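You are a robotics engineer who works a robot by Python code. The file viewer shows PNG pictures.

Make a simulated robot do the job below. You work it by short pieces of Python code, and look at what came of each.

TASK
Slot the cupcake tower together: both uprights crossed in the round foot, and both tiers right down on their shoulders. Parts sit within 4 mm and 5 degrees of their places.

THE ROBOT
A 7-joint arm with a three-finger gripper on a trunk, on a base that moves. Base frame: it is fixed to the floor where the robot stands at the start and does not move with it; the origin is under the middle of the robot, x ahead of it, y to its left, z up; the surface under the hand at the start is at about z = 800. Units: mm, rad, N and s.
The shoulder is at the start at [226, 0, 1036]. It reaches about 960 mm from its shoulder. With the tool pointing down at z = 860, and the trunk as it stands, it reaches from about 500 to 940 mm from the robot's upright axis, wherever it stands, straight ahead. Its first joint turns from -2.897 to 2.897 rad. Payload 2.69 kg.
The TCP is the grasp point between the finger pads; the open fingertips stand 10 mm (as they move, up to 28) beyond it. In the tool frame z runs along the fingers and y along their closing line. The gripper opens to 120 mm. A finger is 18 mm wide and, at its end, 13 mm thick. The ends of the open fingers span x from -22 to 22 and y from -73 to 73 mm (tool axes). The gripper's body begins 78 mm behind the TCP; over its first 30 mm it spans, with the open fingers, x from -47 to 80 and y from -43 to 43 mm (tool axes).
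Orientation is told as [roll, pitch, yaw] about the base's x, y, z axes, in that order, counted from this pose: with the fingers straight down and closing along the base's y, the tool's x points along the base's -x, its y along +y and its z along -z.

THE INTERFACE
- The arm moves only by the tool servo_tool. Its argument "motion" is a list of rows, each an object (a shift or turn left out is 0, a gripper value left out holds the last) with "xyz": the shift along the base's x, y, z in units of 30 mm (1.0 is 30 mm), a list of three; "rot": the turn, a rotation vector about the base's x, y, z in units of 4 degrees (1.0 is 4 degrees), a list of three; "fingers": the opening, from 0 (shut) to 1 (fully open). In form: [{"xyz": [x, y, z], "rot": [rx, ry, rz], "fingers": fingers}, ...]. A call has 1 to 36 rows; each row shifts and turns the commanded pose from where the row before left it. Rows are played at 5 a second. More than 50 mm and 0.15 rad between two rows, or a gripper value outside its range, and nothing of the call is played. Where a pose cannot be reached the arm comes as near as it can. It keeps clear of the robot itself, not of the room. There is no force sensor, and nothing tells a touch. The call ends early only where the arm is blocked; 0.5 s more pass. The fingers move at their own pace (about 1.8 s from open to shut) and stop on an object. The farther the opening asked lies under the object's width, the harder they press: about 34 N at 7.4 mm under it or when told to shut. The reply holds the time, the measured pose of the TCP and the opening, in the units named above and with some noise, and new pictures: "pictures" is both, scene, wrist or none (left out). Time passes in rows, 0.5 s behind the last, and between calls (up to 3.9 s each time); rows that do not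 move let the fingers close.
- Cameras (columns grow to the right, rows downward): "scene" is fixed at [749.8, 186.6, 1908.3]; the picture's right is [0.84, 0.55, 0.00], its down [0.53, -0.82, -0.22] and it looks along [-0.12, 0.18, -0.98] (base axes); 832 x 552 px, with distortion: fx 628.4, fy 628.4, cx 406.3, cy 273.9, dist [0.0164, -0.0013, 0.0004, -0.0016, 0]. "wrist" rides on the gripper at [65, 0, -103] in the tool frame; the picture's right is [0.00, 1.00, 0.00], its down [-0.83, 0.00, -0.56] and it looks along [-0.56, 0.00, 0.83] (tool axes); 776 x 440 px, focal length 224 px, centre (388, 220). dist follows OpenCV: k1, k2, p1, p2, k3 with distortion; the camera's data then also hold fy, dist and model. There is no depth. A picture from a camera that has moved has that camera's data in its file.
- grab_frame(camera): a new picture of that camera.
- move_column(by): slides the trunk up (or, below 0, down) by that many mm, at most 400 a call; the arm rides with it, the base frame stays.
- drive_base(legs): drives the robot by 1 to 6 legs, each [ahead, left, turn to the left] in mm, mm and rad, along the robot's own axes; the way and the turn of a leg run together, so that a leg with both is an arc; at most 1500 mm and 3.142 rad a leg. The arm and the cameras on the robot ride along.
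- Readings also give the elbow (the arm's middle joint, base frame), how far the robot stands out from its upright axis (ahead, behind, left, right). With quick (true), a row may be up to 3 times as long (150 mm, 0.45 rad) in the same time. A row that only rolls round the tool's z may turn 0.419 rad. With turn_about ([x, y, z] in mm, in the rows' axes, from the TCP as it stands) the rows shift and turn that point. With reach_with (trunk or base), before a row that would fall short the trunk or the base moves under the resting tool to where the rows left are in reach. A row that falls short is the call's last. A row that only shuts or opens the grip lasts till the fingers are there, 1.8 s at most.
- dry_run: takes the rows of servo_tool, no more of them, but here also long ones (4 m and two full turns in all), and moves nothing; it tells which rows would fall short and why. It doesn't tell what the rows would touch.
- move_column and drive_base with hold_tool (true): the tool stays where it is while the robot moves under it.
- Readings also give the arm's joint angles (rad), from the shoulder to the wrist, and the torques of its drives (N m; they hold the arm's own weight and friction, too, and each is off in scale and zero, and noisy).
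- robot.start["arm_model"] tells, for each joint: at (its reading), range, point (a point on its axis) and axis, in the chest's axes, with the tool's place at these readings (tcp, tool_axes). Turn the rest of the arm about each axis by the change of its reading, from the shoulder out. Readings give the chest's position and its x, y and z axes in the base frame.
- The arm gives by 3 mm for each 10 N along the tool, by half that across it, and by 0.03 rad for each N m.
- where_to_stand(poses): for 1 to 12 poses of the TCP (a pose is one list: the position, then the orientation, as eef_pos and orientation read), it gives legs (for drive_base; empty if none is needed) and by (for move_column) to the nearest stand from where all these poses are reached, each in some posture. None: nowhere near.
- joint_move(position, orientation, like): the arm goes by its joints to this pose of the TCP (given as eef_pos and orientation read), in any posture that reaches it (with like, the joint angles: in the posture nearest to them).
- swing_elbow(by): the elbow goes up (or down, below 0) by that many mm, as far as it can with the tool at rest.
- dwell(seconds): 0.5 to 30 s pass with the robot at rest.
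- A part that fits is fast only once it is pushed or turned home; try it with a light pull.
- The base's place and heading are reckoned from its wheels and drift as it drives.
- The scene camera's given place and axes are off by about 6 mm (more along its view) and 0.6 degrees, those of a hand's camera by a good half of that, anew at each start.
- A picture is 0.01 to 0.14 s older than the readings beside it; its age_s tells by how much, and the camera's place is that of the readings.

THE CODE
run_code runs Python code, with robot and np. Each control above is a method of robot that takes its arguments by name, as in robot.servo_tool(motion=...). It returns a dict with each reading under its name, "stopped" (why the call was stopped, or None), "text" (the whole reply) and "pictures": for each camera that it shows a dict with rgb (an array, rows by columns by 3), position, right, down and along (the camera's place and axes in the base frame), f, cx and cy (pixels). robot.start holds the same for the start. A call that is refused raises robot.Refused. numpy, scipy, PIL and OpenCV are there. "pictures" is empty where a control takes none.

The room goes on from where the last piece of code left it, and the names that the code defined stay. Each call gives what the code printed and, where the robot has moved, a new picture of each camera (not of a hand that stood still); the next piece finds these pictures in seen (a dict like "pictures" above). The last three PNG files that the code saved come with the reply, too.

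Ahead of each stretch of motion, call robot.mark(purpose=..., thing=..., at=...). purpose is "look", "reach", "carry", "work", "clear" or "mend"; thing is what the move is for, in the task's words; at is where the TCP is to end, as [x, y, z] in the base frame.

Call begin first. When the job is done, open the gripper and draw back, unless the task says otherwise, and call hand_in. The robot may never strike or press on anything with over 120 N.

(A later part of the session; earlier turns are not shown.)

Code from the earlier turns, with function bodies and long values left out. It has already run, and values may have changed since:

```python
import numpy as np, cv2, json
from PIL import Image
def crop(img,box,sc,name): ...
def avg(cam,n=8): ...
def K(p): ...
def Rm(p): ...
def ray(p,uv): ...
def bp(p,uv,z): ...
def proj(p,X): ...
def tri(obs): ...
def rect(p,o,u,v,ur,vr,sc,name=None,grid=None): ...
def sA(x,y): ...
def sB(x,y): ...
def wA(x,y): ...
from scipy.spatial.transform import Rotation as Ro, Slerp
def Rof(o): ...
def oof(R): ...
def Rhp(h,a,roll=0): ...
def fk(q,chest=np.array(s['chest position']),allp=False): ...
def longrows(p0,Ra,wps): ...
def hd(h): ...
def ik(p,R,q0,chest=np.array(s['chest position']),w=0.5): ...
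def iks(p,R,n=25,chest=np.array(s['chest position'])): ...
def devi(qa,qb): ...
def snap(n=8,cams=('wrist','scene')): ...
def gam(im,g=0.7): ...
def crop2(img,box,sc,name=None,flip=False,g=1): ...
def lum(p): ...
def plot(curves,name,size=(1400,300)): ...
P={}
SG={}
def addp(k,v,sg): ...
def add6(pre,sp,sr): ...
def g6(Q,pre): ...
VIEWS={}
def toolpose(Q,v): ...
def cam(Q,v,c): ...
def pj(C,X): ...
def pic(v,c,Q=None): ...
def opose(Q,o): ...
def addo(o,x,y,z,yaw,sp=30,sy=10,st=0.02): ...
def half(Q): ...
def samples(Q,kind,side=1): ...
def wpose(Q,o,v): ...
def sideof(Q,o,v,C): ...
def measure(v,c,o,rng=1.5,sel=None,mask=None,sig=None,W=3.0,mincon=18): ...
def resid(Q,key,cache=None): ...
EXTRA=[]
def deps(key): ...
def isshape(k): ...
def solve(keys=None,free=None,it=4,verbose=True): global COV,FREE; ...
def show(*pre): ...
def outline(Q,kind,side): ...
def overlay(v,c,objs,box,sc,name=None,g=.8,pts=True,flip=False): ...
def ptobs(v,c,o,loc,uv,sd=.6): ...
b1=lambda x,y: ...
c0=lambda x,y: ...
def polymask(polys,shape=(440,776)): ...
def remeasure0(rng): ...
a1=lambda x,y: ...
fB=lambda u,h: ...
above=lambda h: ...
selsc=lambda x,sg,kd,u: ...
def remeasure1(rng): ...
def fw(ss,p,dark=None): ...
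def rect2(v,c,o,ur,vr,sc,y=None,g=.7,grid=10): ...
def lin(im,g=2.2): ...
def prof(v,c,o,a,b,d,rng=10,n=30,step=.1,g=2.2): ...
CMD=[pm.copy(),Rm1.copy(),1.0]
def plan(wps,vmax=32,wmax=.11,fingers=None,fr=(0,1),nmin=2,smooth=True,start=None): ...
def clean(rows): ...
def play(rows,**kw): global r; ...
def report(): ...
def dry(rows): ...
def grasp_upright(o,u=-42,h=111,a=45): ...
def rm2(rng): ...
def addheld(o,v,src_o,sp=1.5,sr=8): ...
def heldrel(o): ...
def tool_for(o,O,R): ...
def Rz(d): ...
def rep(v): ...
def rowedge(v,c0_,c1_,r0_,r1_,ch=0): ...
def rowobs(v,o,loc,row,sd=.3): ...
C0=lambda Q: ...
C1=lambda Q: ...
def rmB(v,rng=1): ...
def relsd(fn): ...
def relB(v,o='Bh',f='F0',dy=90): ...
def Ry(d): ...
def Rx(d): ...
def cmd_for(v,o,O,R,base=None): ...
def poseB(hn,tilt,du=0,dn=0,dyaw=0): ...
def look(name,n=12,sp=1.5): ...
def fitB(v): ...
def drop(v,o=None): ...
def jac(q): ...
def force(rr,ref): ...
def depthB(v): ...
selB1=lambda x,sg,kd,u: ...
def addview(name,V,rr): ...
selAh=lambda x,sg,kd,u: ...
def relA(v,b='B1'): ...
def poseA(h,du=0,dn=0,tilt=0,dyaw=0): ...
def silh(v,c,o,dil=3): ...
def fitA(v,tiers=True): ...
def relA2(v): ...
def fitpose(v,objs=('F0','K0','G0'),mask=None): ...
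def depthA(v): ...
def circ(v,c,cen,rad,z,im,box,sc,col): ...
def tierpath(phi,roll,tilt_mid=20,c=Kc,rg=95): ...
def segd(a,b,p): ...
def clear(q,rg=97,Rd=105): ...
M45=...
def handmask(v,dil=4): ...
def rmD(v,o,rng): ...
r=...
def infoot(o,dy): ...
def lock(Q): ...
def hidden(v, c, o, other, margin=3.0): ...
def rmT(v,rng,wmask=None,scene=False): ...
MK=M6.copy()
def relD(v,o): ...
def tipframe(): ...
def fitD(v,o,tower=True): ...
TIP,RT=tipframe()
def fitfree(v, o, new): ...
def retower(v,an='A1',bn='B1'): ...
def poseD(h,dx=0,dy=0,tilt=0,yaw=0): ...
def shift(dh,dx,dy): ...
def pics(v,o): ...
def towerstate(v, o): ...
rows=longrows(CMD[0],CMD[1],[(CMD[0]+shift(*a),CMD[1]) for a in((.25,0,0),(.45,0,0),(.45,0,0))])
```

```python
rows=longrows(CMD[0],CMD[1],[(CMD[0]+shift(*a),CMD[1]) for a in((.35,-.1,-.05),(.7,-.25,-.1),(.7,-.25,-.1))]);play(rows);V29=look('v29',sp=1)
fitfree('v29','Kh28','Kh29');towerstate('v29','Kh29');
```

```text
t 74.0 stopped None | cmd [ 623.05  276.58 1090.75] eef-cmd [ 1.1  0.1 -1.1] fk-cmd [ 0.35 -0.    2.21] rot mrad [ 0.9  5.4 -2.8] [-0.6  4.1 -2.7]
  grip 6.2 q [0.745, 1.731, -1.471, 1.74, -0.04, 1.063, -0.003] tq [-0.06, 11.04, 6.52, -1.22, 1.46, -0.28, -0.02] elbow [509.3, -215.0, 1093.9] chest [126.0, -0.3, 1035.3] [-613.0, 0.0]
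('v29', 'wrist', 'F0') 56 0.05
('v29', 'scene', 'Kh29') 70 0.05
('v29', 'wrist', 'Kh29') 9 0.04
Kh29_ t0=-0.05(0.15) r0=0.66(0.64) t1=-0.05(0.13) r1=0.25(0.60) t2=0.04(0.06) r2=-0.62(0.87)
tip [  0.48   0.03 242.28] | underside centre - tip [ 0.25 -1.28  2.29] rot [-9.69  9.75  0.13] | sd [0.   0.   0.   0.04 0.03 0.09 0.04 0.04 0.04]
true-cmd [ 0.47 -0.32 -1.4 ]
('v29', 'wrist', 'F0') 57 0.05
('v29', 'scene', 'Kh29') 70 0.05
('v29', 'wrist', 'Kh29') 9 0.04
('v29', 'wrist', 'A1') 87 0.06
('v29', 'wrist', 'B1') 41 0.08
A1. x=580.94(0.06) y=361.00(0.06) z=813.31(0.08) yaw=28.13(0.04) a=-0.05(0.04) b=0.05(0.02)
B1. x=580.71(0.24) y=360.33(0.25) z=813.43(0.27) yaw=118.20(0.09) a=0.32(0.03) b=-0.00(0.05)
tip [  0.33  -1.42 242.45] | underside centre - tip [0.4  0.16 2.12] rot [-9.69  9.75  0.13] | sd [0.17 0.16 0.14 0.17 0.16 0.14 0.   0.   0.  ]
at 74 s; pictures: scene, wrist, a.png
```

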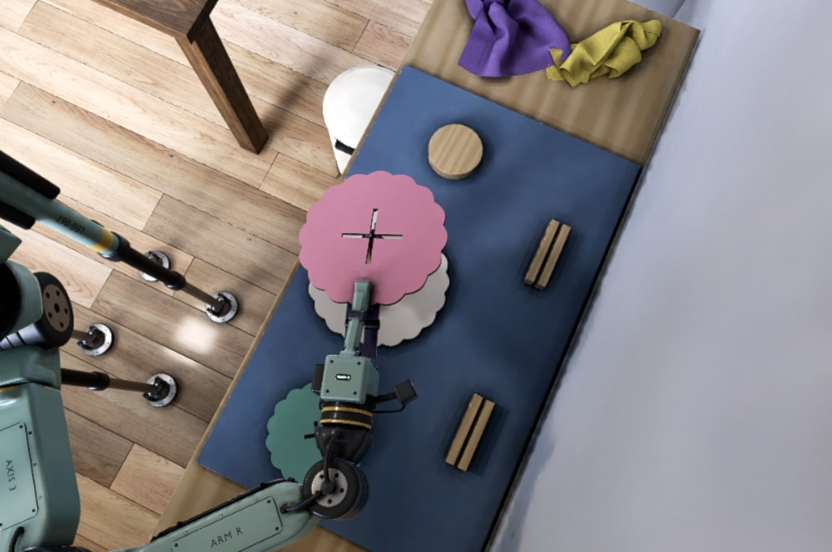

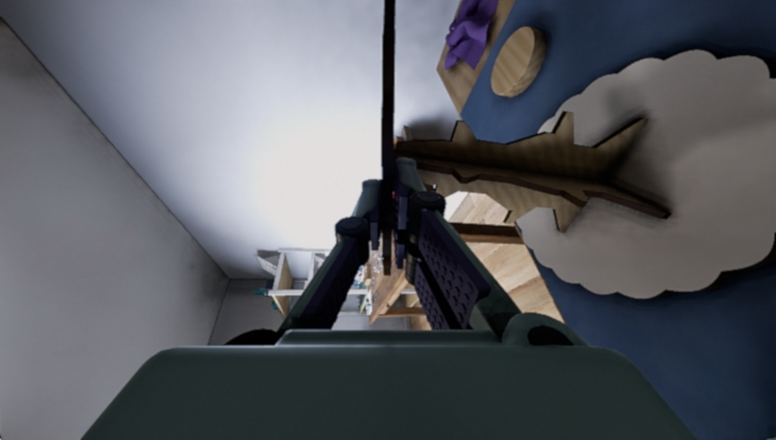

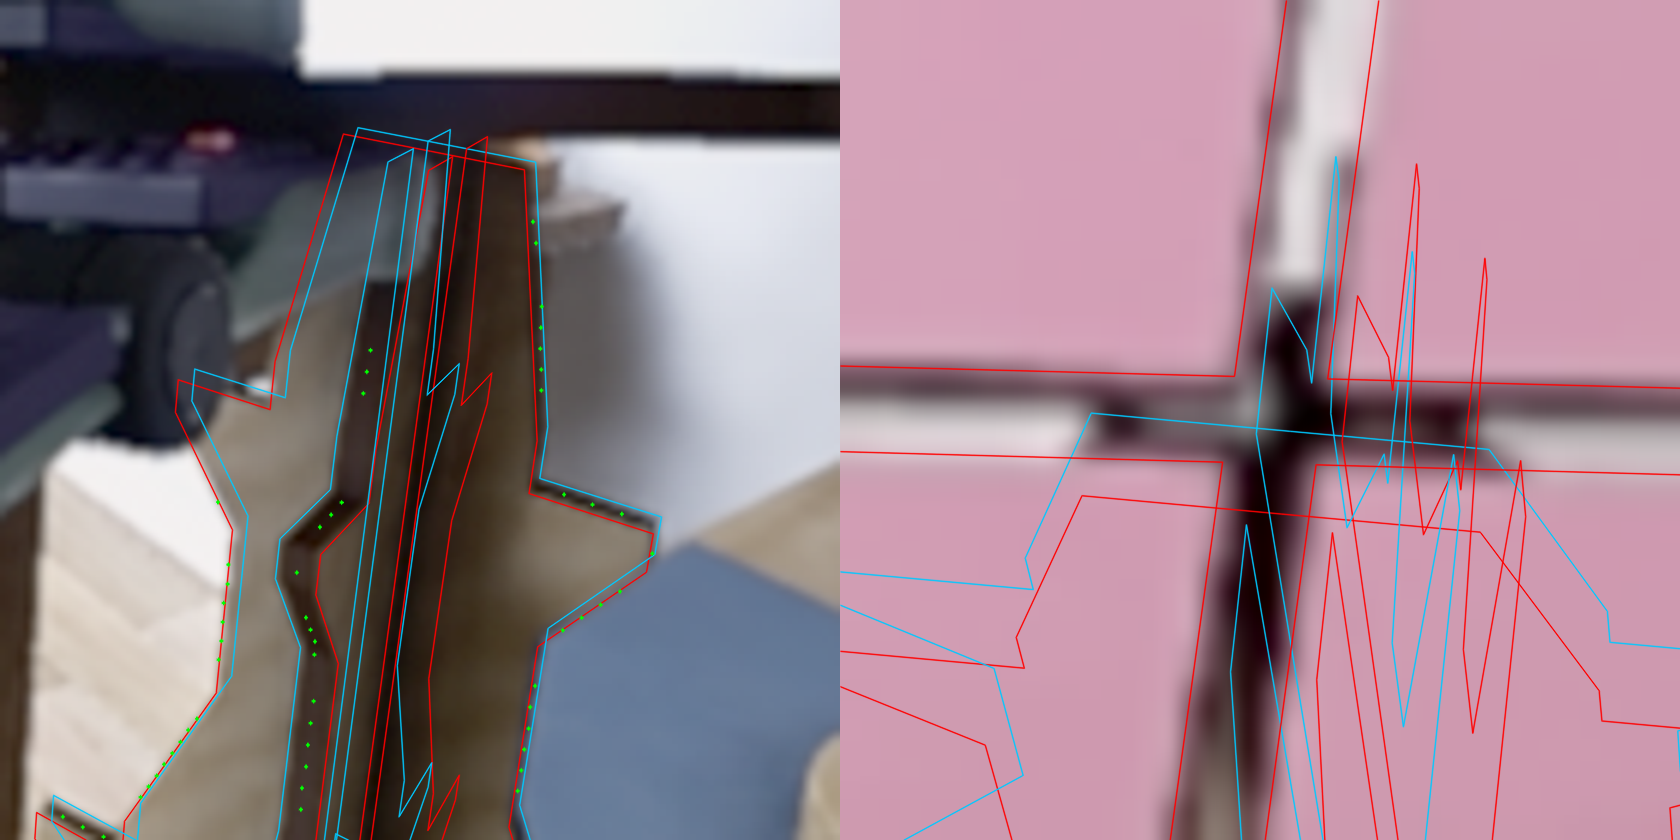

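```python
robot.mark(purpose='work',thing='pink tier, onto the tower',at=list(map(float,cmd_for('v23','Kh',*poseD(-148.6))[0])))
def relmove(v,o,seq):
    # seq of (dh,dx,dy,tilt) about the underside centre, from view v
    O,R=wpose(P,o,v);U=O-6*R[:,2];t0=np.degrees(Ro.from_matrix(RT.T@R).as_rotvec());tl=(t0[1]-t0[0])/2;out=[]
    for dh,dx,dy,t in seq:
        k=1 if t is None else t/tl;Rn=RT@Ro.from_rotvec(np.radians(t0*k)).as_matrix()
        out.append(cmd_for(v,o,U+RT@[dx,dy,dh]+6*Rn[:,2],Rn))
    return longrows(CMD[0],CMD[1],out)
rows=relmove('v29','Kh29',((0,-.45,0,None),(-.15,-.8,0,None),(-.6,-.9,0,None),(-1.3,-.9,.1,9.4),(-2.2,-.9,.2,8.5),(-3.2,-.8,.4,7.3),(-4.4,-.6,.6,5.8)))
play(rows);V30=look('v30',sp=1)
fitfree('v30','Kh29','Kh30');towerstate('v30','Kh30');
```

```text
t 75.9 stopped None | cmd [ 624.2   275.28 1079.95] eef-cmd [ 0.4  0.4 -1.2] fk-cmd [0.47 0.9  1.96] rot mrad [ 2.2  3.1 -1.6] [ 3.1  1.2 -3. ]
  grip 6.2 q [0.742, 1.676, -1.494, 1.742, -0.012, 1.061, 0.009] tq [0.1, 10.63, 6.93, -1.28, 1.32, -0.2, -0.04] elbow [511.4, -214.9, 1072.4] chest [126.0, -0.3, 1035.3] [-613.0, 0.0]
('v30', 'wrist', 'F0') 46 0.05
('v30', 'scene', 'Kh30') 72 0.05
('v30', 'wrist', 'Kh30') 9 0.01
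Kh30_ t0=0.06(0.16) r0=0.16(0.72) t1=-0.07(0.14) r1=1.85(0.64) t2=-0.13(0.07) r2=-0.26(0.91)
tip [  0.48   0.03 242.28] | underside centre - tip [ 0.13 -1.27 -2.27] rot [-5.94  5.83  0.08] | sd [0.   0.   0.   0.04 0.03 0.09 0.04 0.04 0.04]
true-cmd [ 0.74  0.3  -1.59]
('v30', 'wrist', 'F0') 47 0.05
('v30', 'scene', 'Kh30') 72 0.05
('v30', 'wrist', 'Kh30') 9 0.01
('v30', 'wrist', 'A1') 88 0.09
('v30', 'wrist', 'B1') 40 0.07
A1. x=581.04(0.06) y=360.96(0.06) z=813.48(0.06) yaw=28.08(0.04) a=-0.08(0.04) b=-0.00(0.01)
B1. x=580.45(0.22) y=360.65(0.21) z=813.35(0.20) yaw=118.21(0.09) a=0.21(0.03) b=0.01(0.05)
tip [  0.38  -0.84 242.5 ] | underside centre - tip [ 0.23 -0.41 -2.49] rot [-5.94  5.83  0.08] | sd [0.16 0.14 0.11 0.16 0.14 0.11 0.   0.   0.  ]
at 76 s; pictures: scene, wrist, a.png
```

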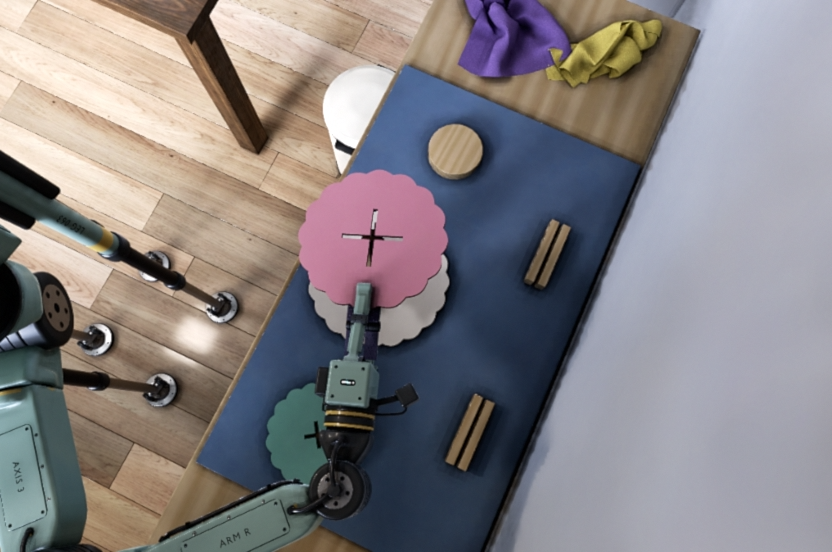

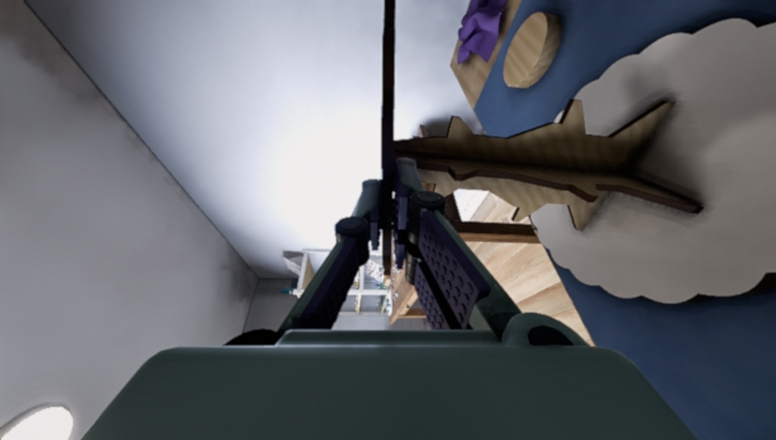

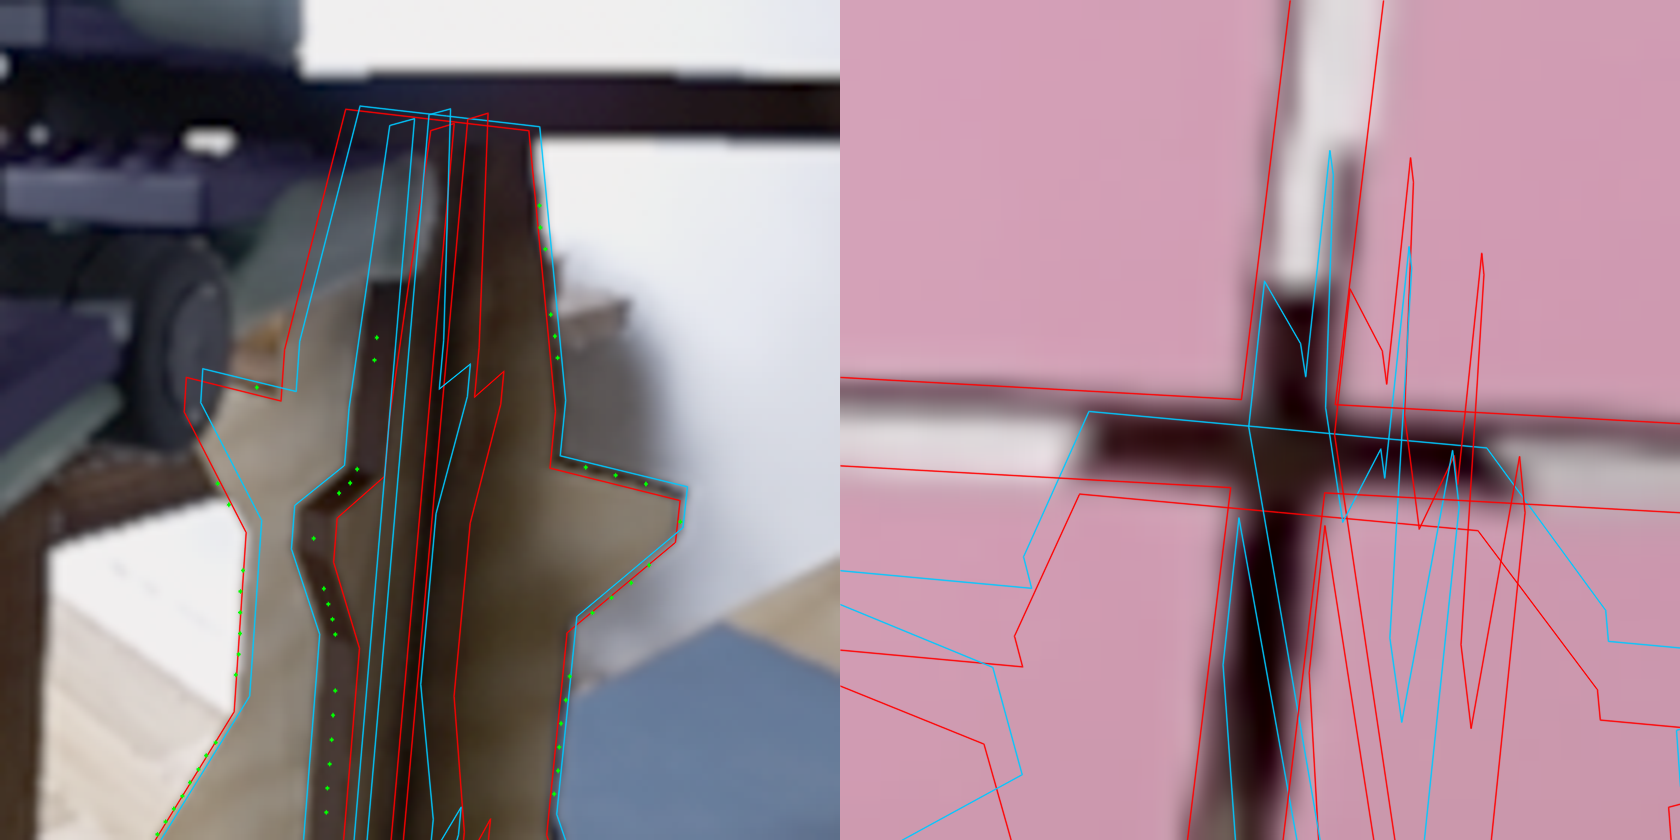

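```python
seq=((-3.8,0,-1.0,4.2),(-5.8,0,-.7,2.6),(-8.5,0,-.4,1.2),(-13,0,-.2,.3),(-20,0,0,0),(-30,0,0,0),(-41,0,0,0),(-53,0,0,0),(-66,0,0,0),(-80,0,0,0),(-94,0,0,0),(-107,0,0,0),(-119,0,0,0),(-128,0,0,0),(-134,0,0,0),(-137,0,0,0))
rows=longrows(CMD[0],CMD[1],[cmd_for('v30','Kh30',*poseD(*a)) for a in seq]);dry(rows);play(rows);V31=look('v31',sp=1)
MK2=MK.copy()
fitfree('v31','Kh30','Kh31')
Image.fromarray(np.rot90(overlay('v31','wrist',['A1','B1','F0'],(200,0,620,330),3,g=.6),-1)).save('a.png')
```

```text
16 every row is in reach
t 79.4 stopped None | cmd [624.1  274.18 935.53] eef-cmd [-1.3  0.5  0.3] fk-cmd [-0.6   0.08  2.52] rot mrad [-1.   1.8 -3.7] [-0.3  2.5 -2.4]
  grip 6.2 q [0.742, 1.436, -1.714, 1.723, -0.073, 1.066, -0.145] tq [-0.4, 10.43, 6.3, 1.39, 1.31, 0.37, 0.03] elbow [510.6, -216.6, 978.5] chest [126.1, -0.3, 1034.8] [-613.0, 0.0]
('v31', 'wrist', 'F0') 38 0.06
('v31', 'scene', 'Kh31') 71 0.05
('v31', 'wrist', 'Kh31') 7 0.1
Kh31_ t0=-0.21(0.07) r0=-3.19(1.33) t1=0.30(0.05) r1=1.67(1.16) t2=-0.35(0.13) r2=-2.45(1.06)
tip [  0.48   0.03 242.28] | underside centre - tip [   0.24    2.07 -137.95] rot [-0.14  0.36 -0.09] | sd [0.   0.   0.   0.07 0.04 0.13 0.08 0.07 0.06]
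true-cmd [-0.97 -0.08 -1.75]
at 79 s; pictures: scene, wrist, a.png
```

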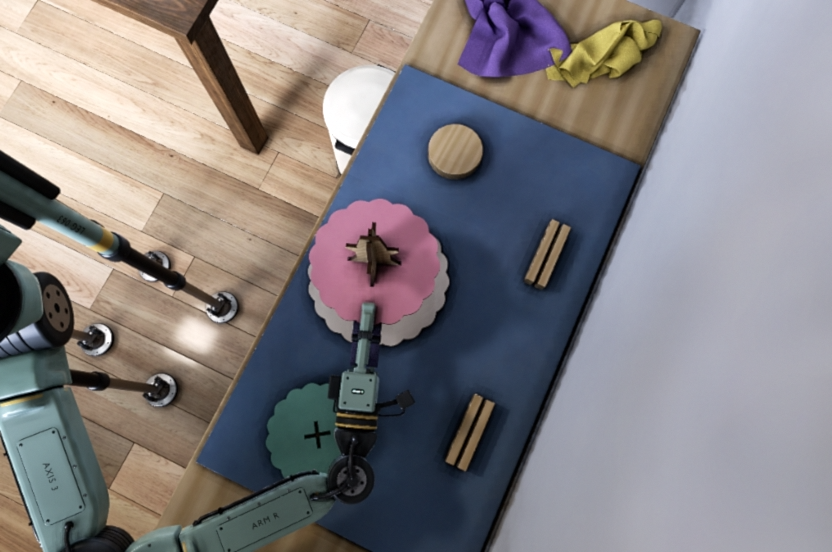

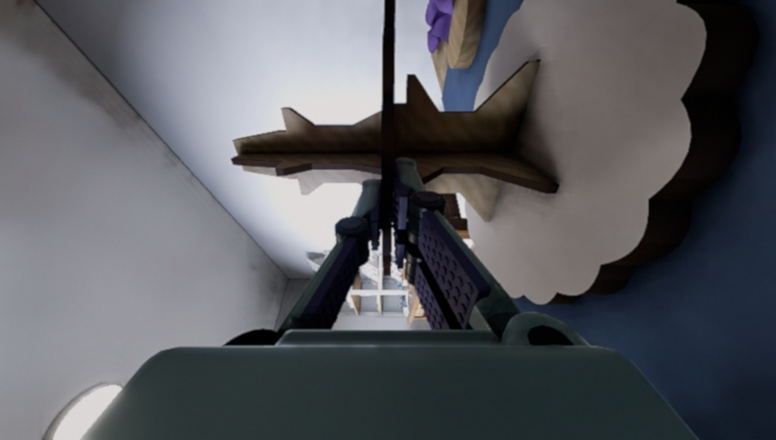

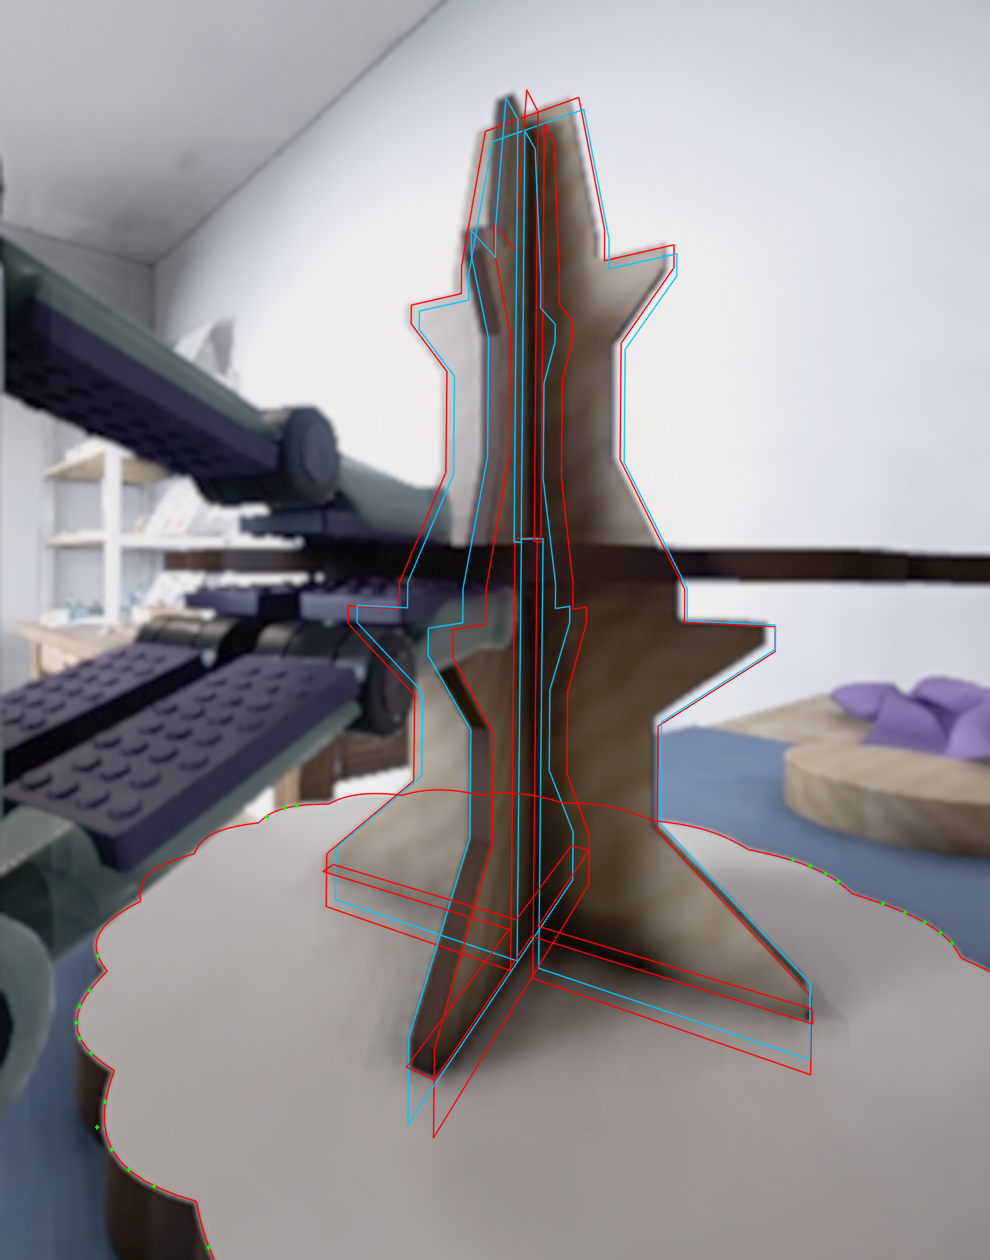

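```python
seq=((-139.5,0,1.3,0),(-142,0,.8,0),(-145,0,.6,0),(-148,0,.6,0),(-150.5,0,.6,.4),(-152,0,.6,.8))
rows=longrows(CMD[0],CMD[1],[cmd_for('v31','Kh31',*poseD(a[0],a[1],a[2],0)) for a in seq]);play(rows);V32=look('v32',sp=1)
fitfree('v32','Kh31','Kh32');print(force(r,[VIEWS['v31']['rd']]))
Image.fromarray(np.rot90(overlay('v32','wrist',['A1','B1','F0'],(200,0,620,330),3,g=.6),-1)).save('a.png')
Image.fromarray(np.rot90(np.array(crop2(V31['wrist']['f32'],(560,0,776,320),4,g=.35)),-1)).save('b.png')
```

```text
t 80.6 stopped None | cmd [625.65 274.72 920.87] eef-cmd [-1.4 -1.   3.3] fk-cmd [-0.68  0.28  4.93] rot mrad [ 6.2  1.9 -0.4] [5.5 1.8 1.1]
  grip 6.2 q [0.733, 1.408, -1.726, 1.7, -0.082, 1.082, -0.164] tq [-0.79, 10.43, 5.08, 0.9, 0.53, 0.28, -0.03] elbow [511.9, -210.5, 970.5] chest [125.8, -0.5, 1034.9] [-613.0, 0.0]
('v32', 'wrist', 'F0') 31 0.05
('v32', 'scene', 'Kh32') 70 0.05
('v32', 'wrist', 'Kh32') 7 0.1
Kh32_ t0=-0.02(0.07) r0=1.80(1.27) t1=-0.07(0.05) r1=1.13(1.14) t2=0.06(0.13) r2=3.05(1.05)
tip [  0.48   0.03 242.28] | underside centre - tip [  -0.05    1.   -148.22] rot [-0.12 -0.22  0.3 ] | sd [0.   0.   0.   0.06 0.04 0.12 0.07 0.06 0.06]
true-cmd [-1.18 -0.23  1.48]
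[ 0.88  0.7  -2.77 -0.14 -0.15  0.29]
at 81 s; pictures: scene, wrist, a.png, b.png
```

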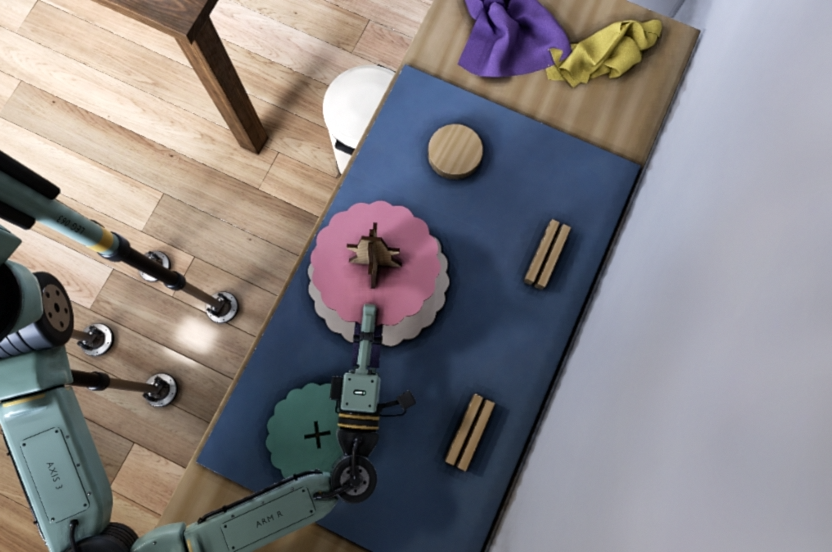

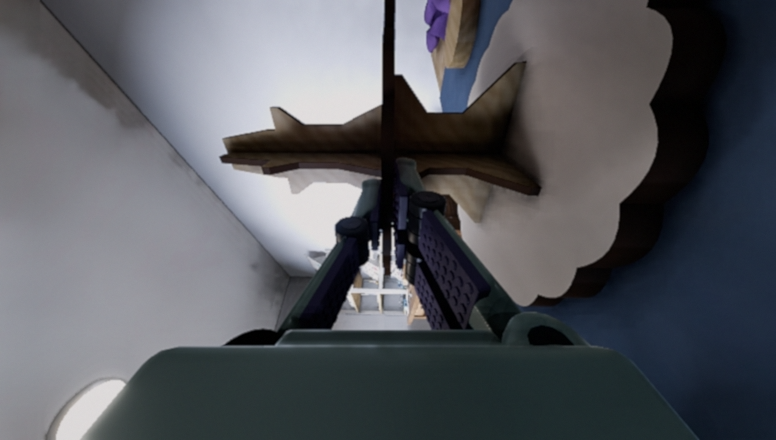

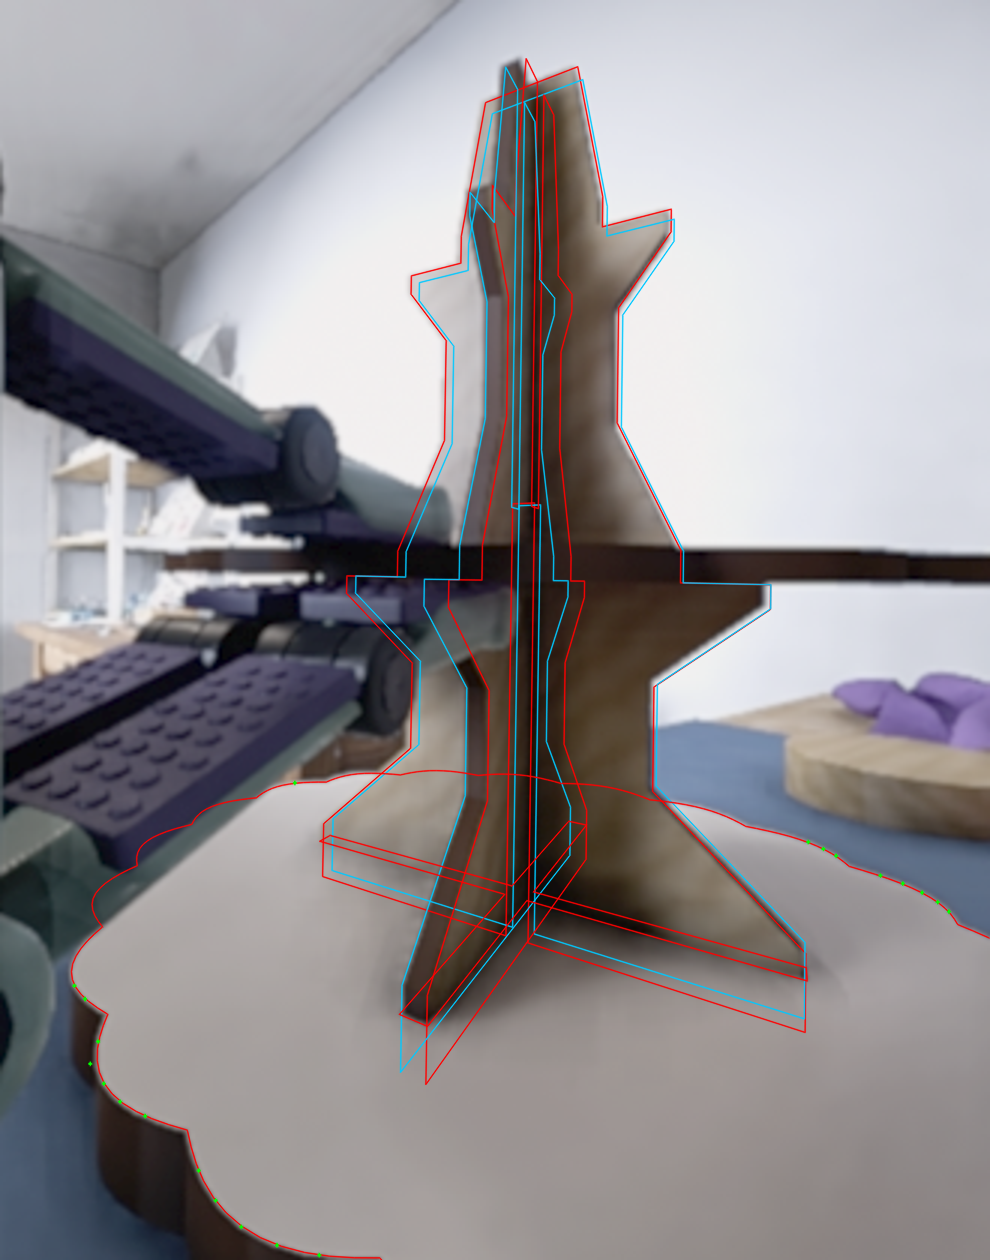

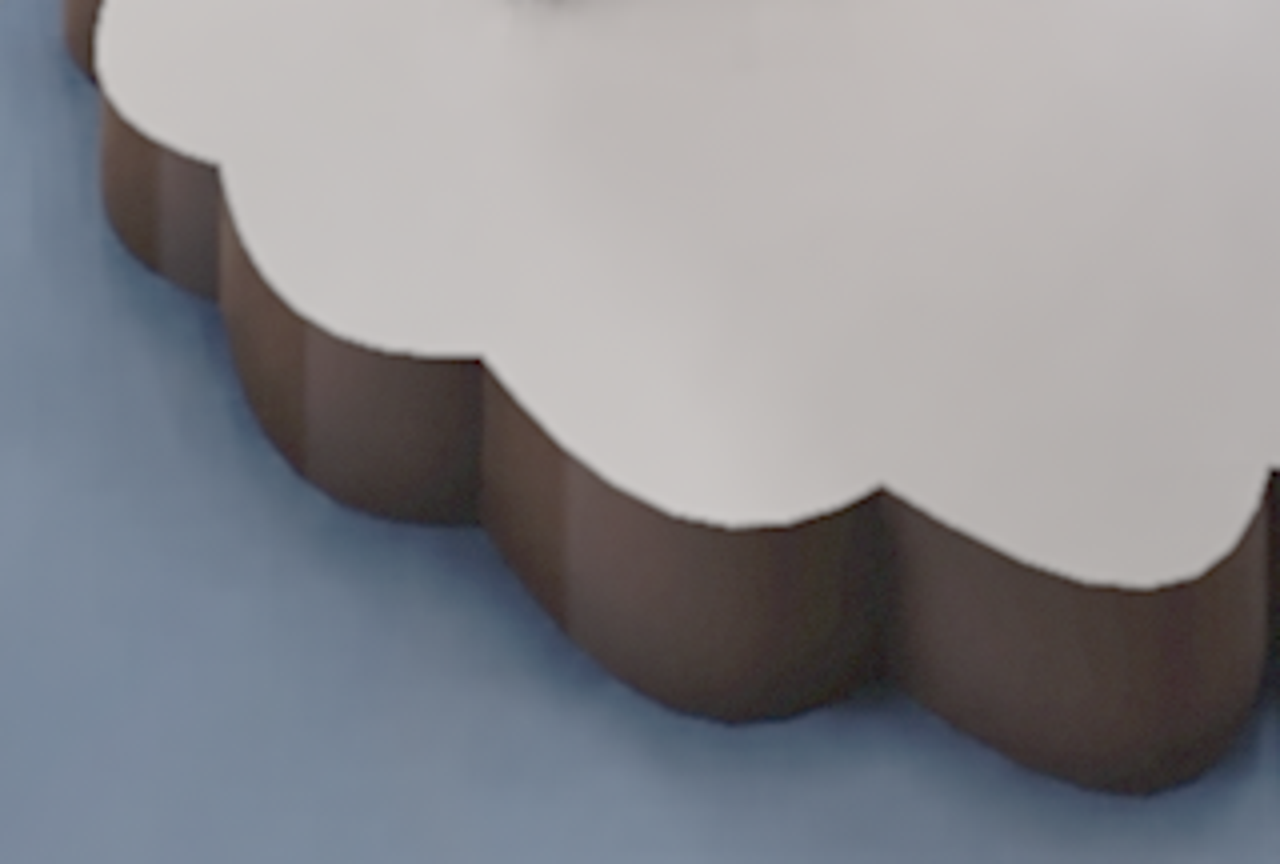

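```python
for v in('v24','v25','v26','v27','v28','v29','v30','v31','v32'): drop(v)
solve(verbose=False,it=1);Gc,_=opose(P,'G0');phiG=P['G0.yaw']+67.5;RgG=Rhp(phiG,6,-90);print(Gc,phiG)
gG=np.array([*(Gc-76*hd(phiG))[:2],Gc[2]+12.2]);preG=gG-52*RgG[:,2]+[0,0,1.2]
c=CMD[0]+[0,0,2.5];Rc=CMD[1].copy();back=c-52*hd(118.2)+[0,0,2]
rows=[dict(xyz=[0,0,1.5/30],fingers=.08),dict(xyz=[0,0,1/30],fingers=.16),dict(fingers=.24)]
rw,_=plan([(back,Rc)],vmax=20,start=(c,Rc))
for x,f_ in zip(rw,np.linspace(.28,.375,len(rw))): x['fingers']=f_
rw2,path=plan([(np.array([674,100,922]),Rhp(114,3,-90)),(np.array([695,-32,900]),RgG),(preG-9*hd(phiG)+[0,0,13],RgG),(preG,RgG)],vmax=30,start=(back,Rc))
print(np.array([p for p,_ in path]).round());dry(rows+rw+rw2+longrows(preG,RgG,[(gG,RgG),(gG+[0,0,100],RgG),(np.array([610,200,1100]),Rhp(98,6,-90)),(np.array([588,285,1090]),Rhp(95.7,10,-90)),(np.array([588,285,1020]),Rhp(95.7,0,-90))]))
robot.mark(purpose='clear',thing='pink tier',at=list(map(float,back)));play(rows+rw)
robot.mark(purpose='reach',thing='green tier',at=list(map(float,gG)));play(rw2);V33=look('v33',sp=1)
```

```text
[648.4   81.28 838.67] 110.64197564752983
[[652. 222. 925.]
 [655. 203. 925.]
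 [661. 175. 925.]
 [666. 146. 924.]
 [671. 117. 923.]
 [676.  88. 921.]
 [681.  56. 919.]
 [687.  24. 915.]
 [691.  -5. 910.]
 [695. -28. 902.]
 [696. -45. 880.]
 [695. -44. 863.]
 [693. -38. 858.]]
26 every row is in reach
t 82.8 stopped None | cmd [650.23 228.89 925.37] eef-cmd [-0.3  0.8 -1.3] fk-cmd [-0.34  0.17  2.64] rot mrad [ 2.8 -1.3 -2.1] [ 1.5 -1.5 -1.9]
  grip 45.2 q [0.782, 1.417, -1.714, 1.62, -0.087, 1.21, -0.154] tq [-0.49, 11.27, 6.19, 0.69, 1.27, 0.35, 0.01] elbow [503.3, -225.8, 973.8] chest [126.0, -0.3, 1034.8] [-613.0, 0.0]
t 85.8 stopped None | cmd [693.42 -38.24 857.5 ] eef-cmd [ 1.6 -2.1  1.6] fk-cmd [ 1.6  -2.01  0.46] rot mrad [ 0.  -1.7  1.4] [-0.3 -2.3  0.3]
  grip 45.2 q [1.059, 1.422, -1.789, 1.23, -0.215, 1.703, -0.274] tq [0.34, 13.57, 5.09, 0.49, 1.2, 0.33, -0.02] elbow [428.8, -293.7, 976.3] chest [125.7, 0.4, 1037.1] [-613.0, 0.0]
at 86 s; pictures: scene, wrist
```

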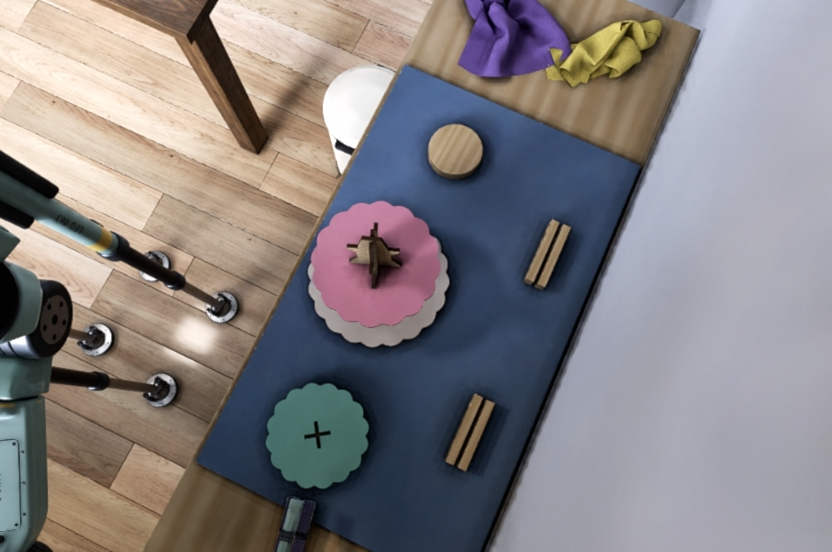

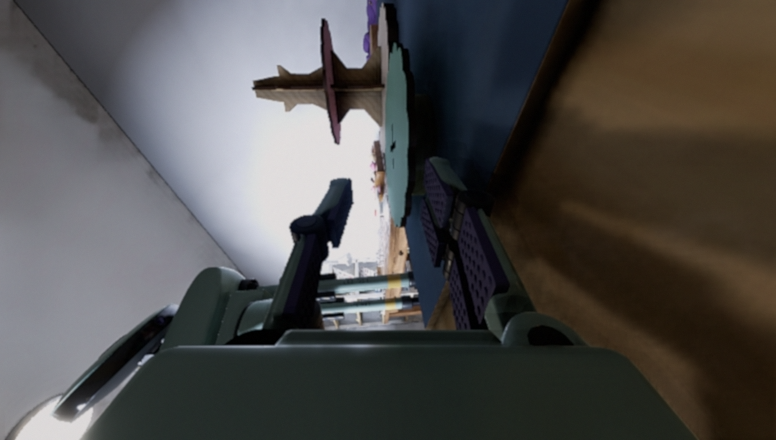

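```python
for rng in(2.5,1.5,1):
    measure('v33','wrist','G0',rng,mask=M45,mincon=10,W=2.5);solve(verbose=False,it=2,free=['v33_'] if rng>2 else None)
Gc,_=opose(P,'G0');rep('v33');show('G0.','F0.','v33_');print(toolpose(P,'v33')[0]-CMD[0])
box=(360,20,470,250);sc=5
im=np.ascontiguousarray(overlay('v33','wrist',['G0'],box,sc,g=.45));im0=np.array(crop2(V33['wrist']['f32'],box,sc,g=.4))
for rad,col in((41,(255,255,0)),(50,(0,255,255))): circ('v33','wrist',Gc,rad,P['F0.z']-18,im,box,sc,col)
Image.fromarray(np.rot90(np.hstack([im0,im]),-1)).save('a.png')
addo('K1',P['F0.x'],P['F0.y'],P['F0.z']+100,P['F0.yaw'],sp=3,sy=2,st=.5)
for rng in(2,1):
    measure('v33','scene','K1',rng,sel=lambda x,sg,kd,u:kd==0,W=2.2);solve(verbose=False,it=2,free=['K1.'])
show('K1.')
Image.fromarray(np.hstack([overlay('v33','scene',['A1','B1','K1'],(335,212,420,297),10,g=.7),np.rot90(overlay('v33','wrist',['A1','B1','K1'],(240,0,410,170),5,g=.6),-1)])).save('b.png')
```

```text
('v33', 'wrist', 'G0') 70 0.1
G0. x=648.40(0.30) y=81.32(0.40) z=838.74(0.39) yaw=43.14(0.03) a=-0.02(0.01) b=-0.01(0.02)
F0. x=580.55(0.29) y=360.69(0.37) z=825.78(0.39) yaw=28.16(0.03) a=0.02(0.01) b=-0.00(0.01)
v33_ t0=-0.42(0.44) r0=1.83(0.54) t1=-0.19(0.42) r1=0.61(0.63) t2=-0.41(0.39) r2=0.24(1.12)
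[ 0.79 -1.9   0.59]
K1. x=580.14(0.08) y=360.76(0.08) z=926.40(0.43) yaw=28.46(0.06) a=-0.27(0.16) b=0.04(0.16)
at 86 s; pictures: a.png, b.png
```

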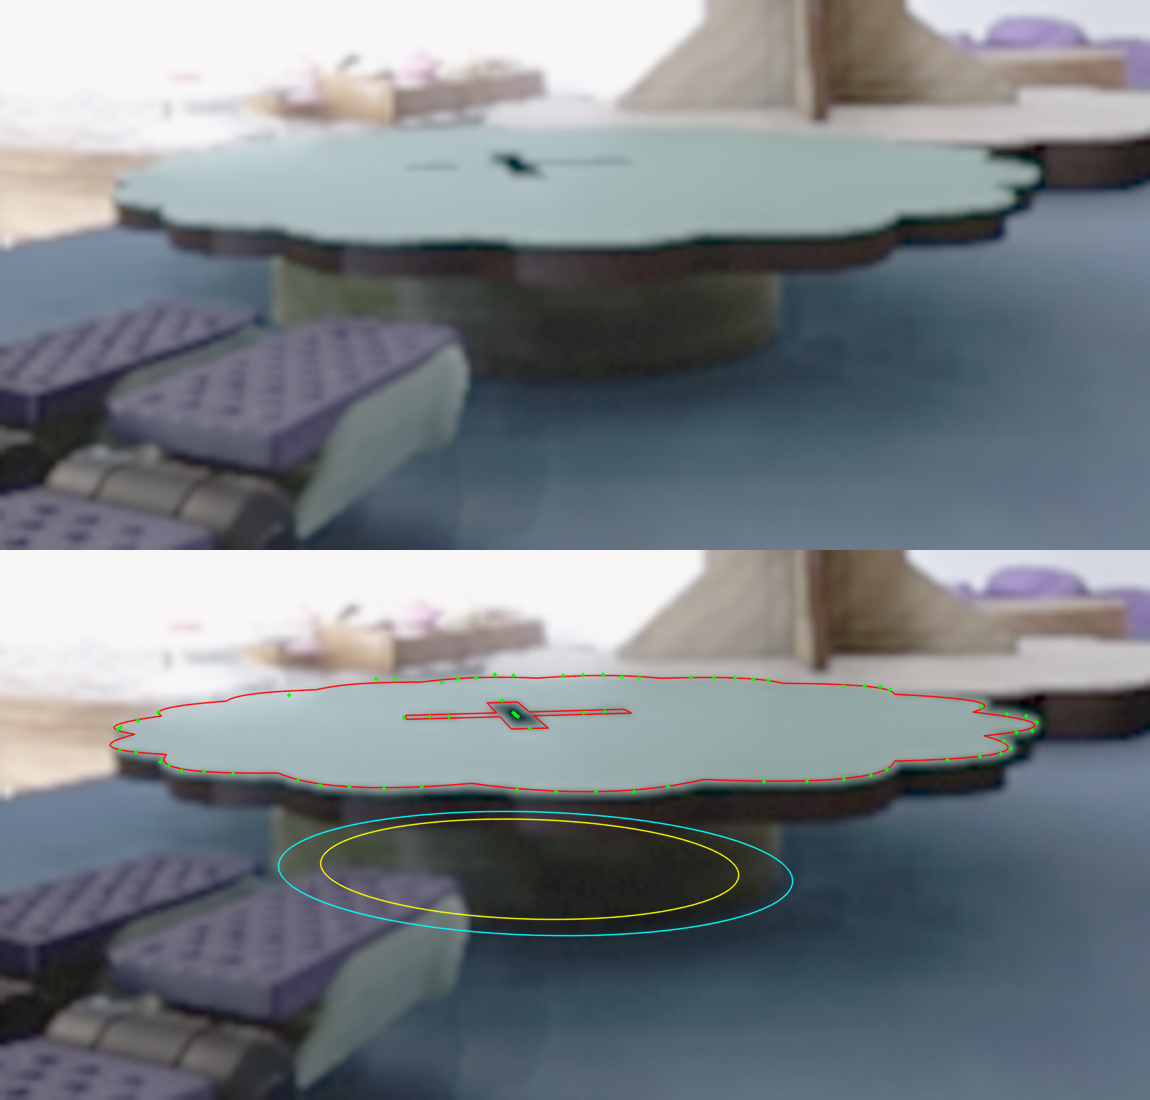

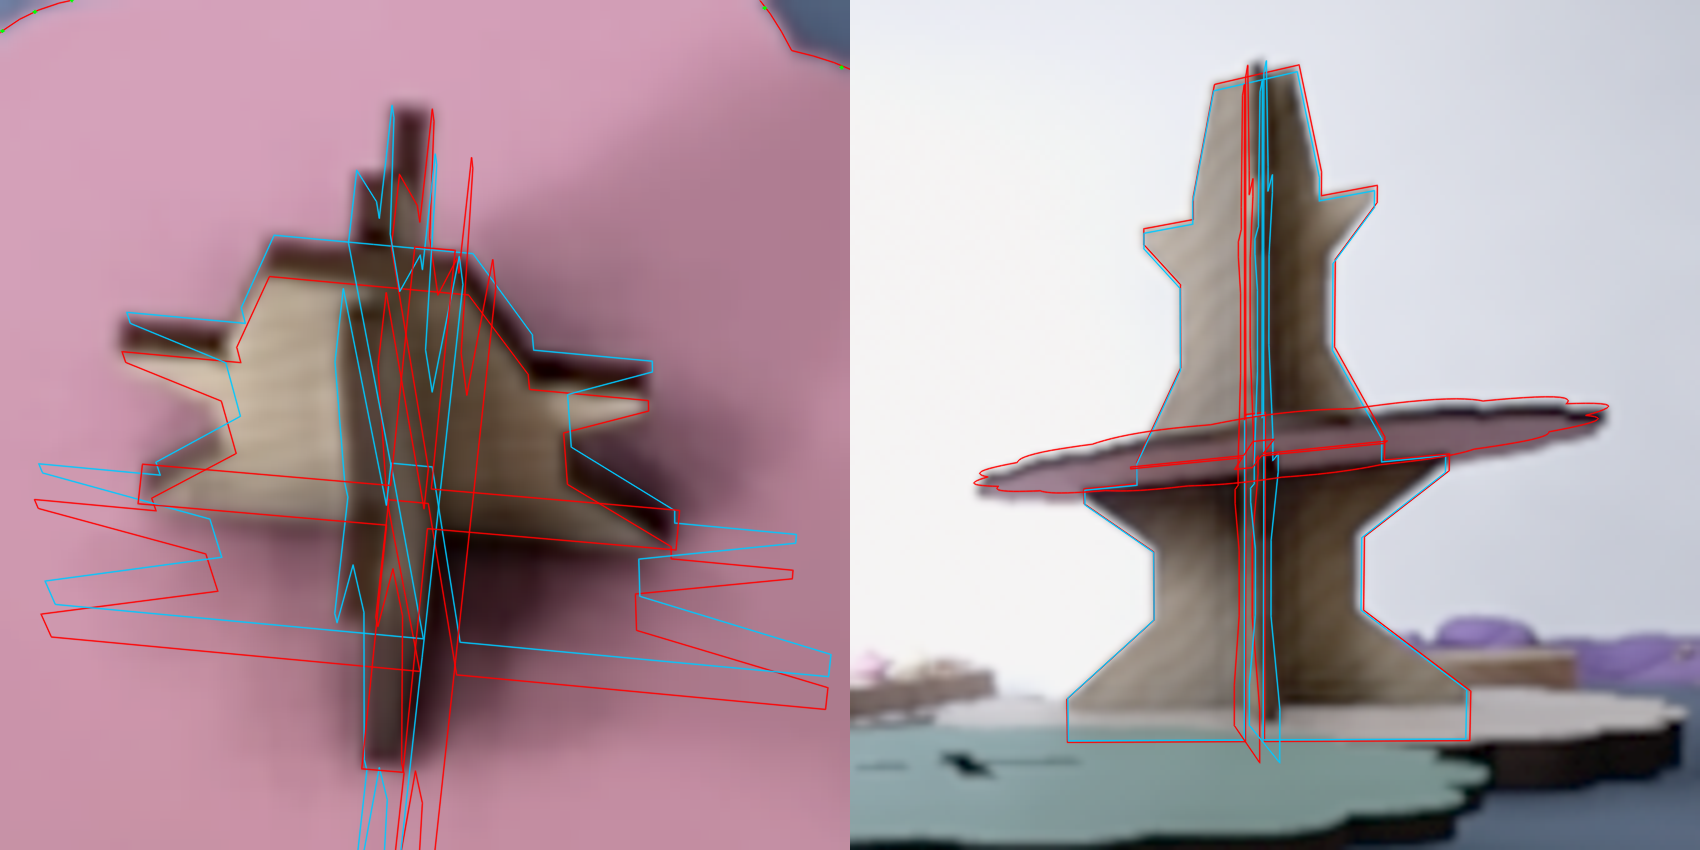

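```python
gG=np.array([*(Gc-82*hd(phiG))[:2],852.0])
rows,_=plan([(gG+[-.2,.2,0],RgG)],vmax=15)
rows+=[dict(fingers=.28),dict(fingers=.18),dict(fingers=.1),dict(fingers=0.),dict(xyz=[0,0,0])]
play(rows);V34=look('v34',sp=1)
Image.fromarray(np.rot90(np.array(crop2(V34['wrist']['f32'],(330,0,450,340),4,g=.45)),-1)).save('a.png')
```

```text
t 89.4 stopped None | cmd [677.1    4.78 852.  ] eef-cmd [-0.7  0.6  0.9] fk-cmd [-0.43  0.11  1.75] rot mrad [-2.6 -0.7  2.1] [-1.6 -1.7  3.3]
  grip 6.0 q [1.086, 1.428, -1.817, 1.4, -0.211, 1.559, -0.265] tq [-0.26, 12.85, 5.4, 0.75, 1.39, 0.39, 0.03] elbow [423.1, -297.4, 977.4] chest [125.5, -0.9, 1035.5] [-613.0, 0.0]
at 89 s; pictures: scene, wrist, a.png
```

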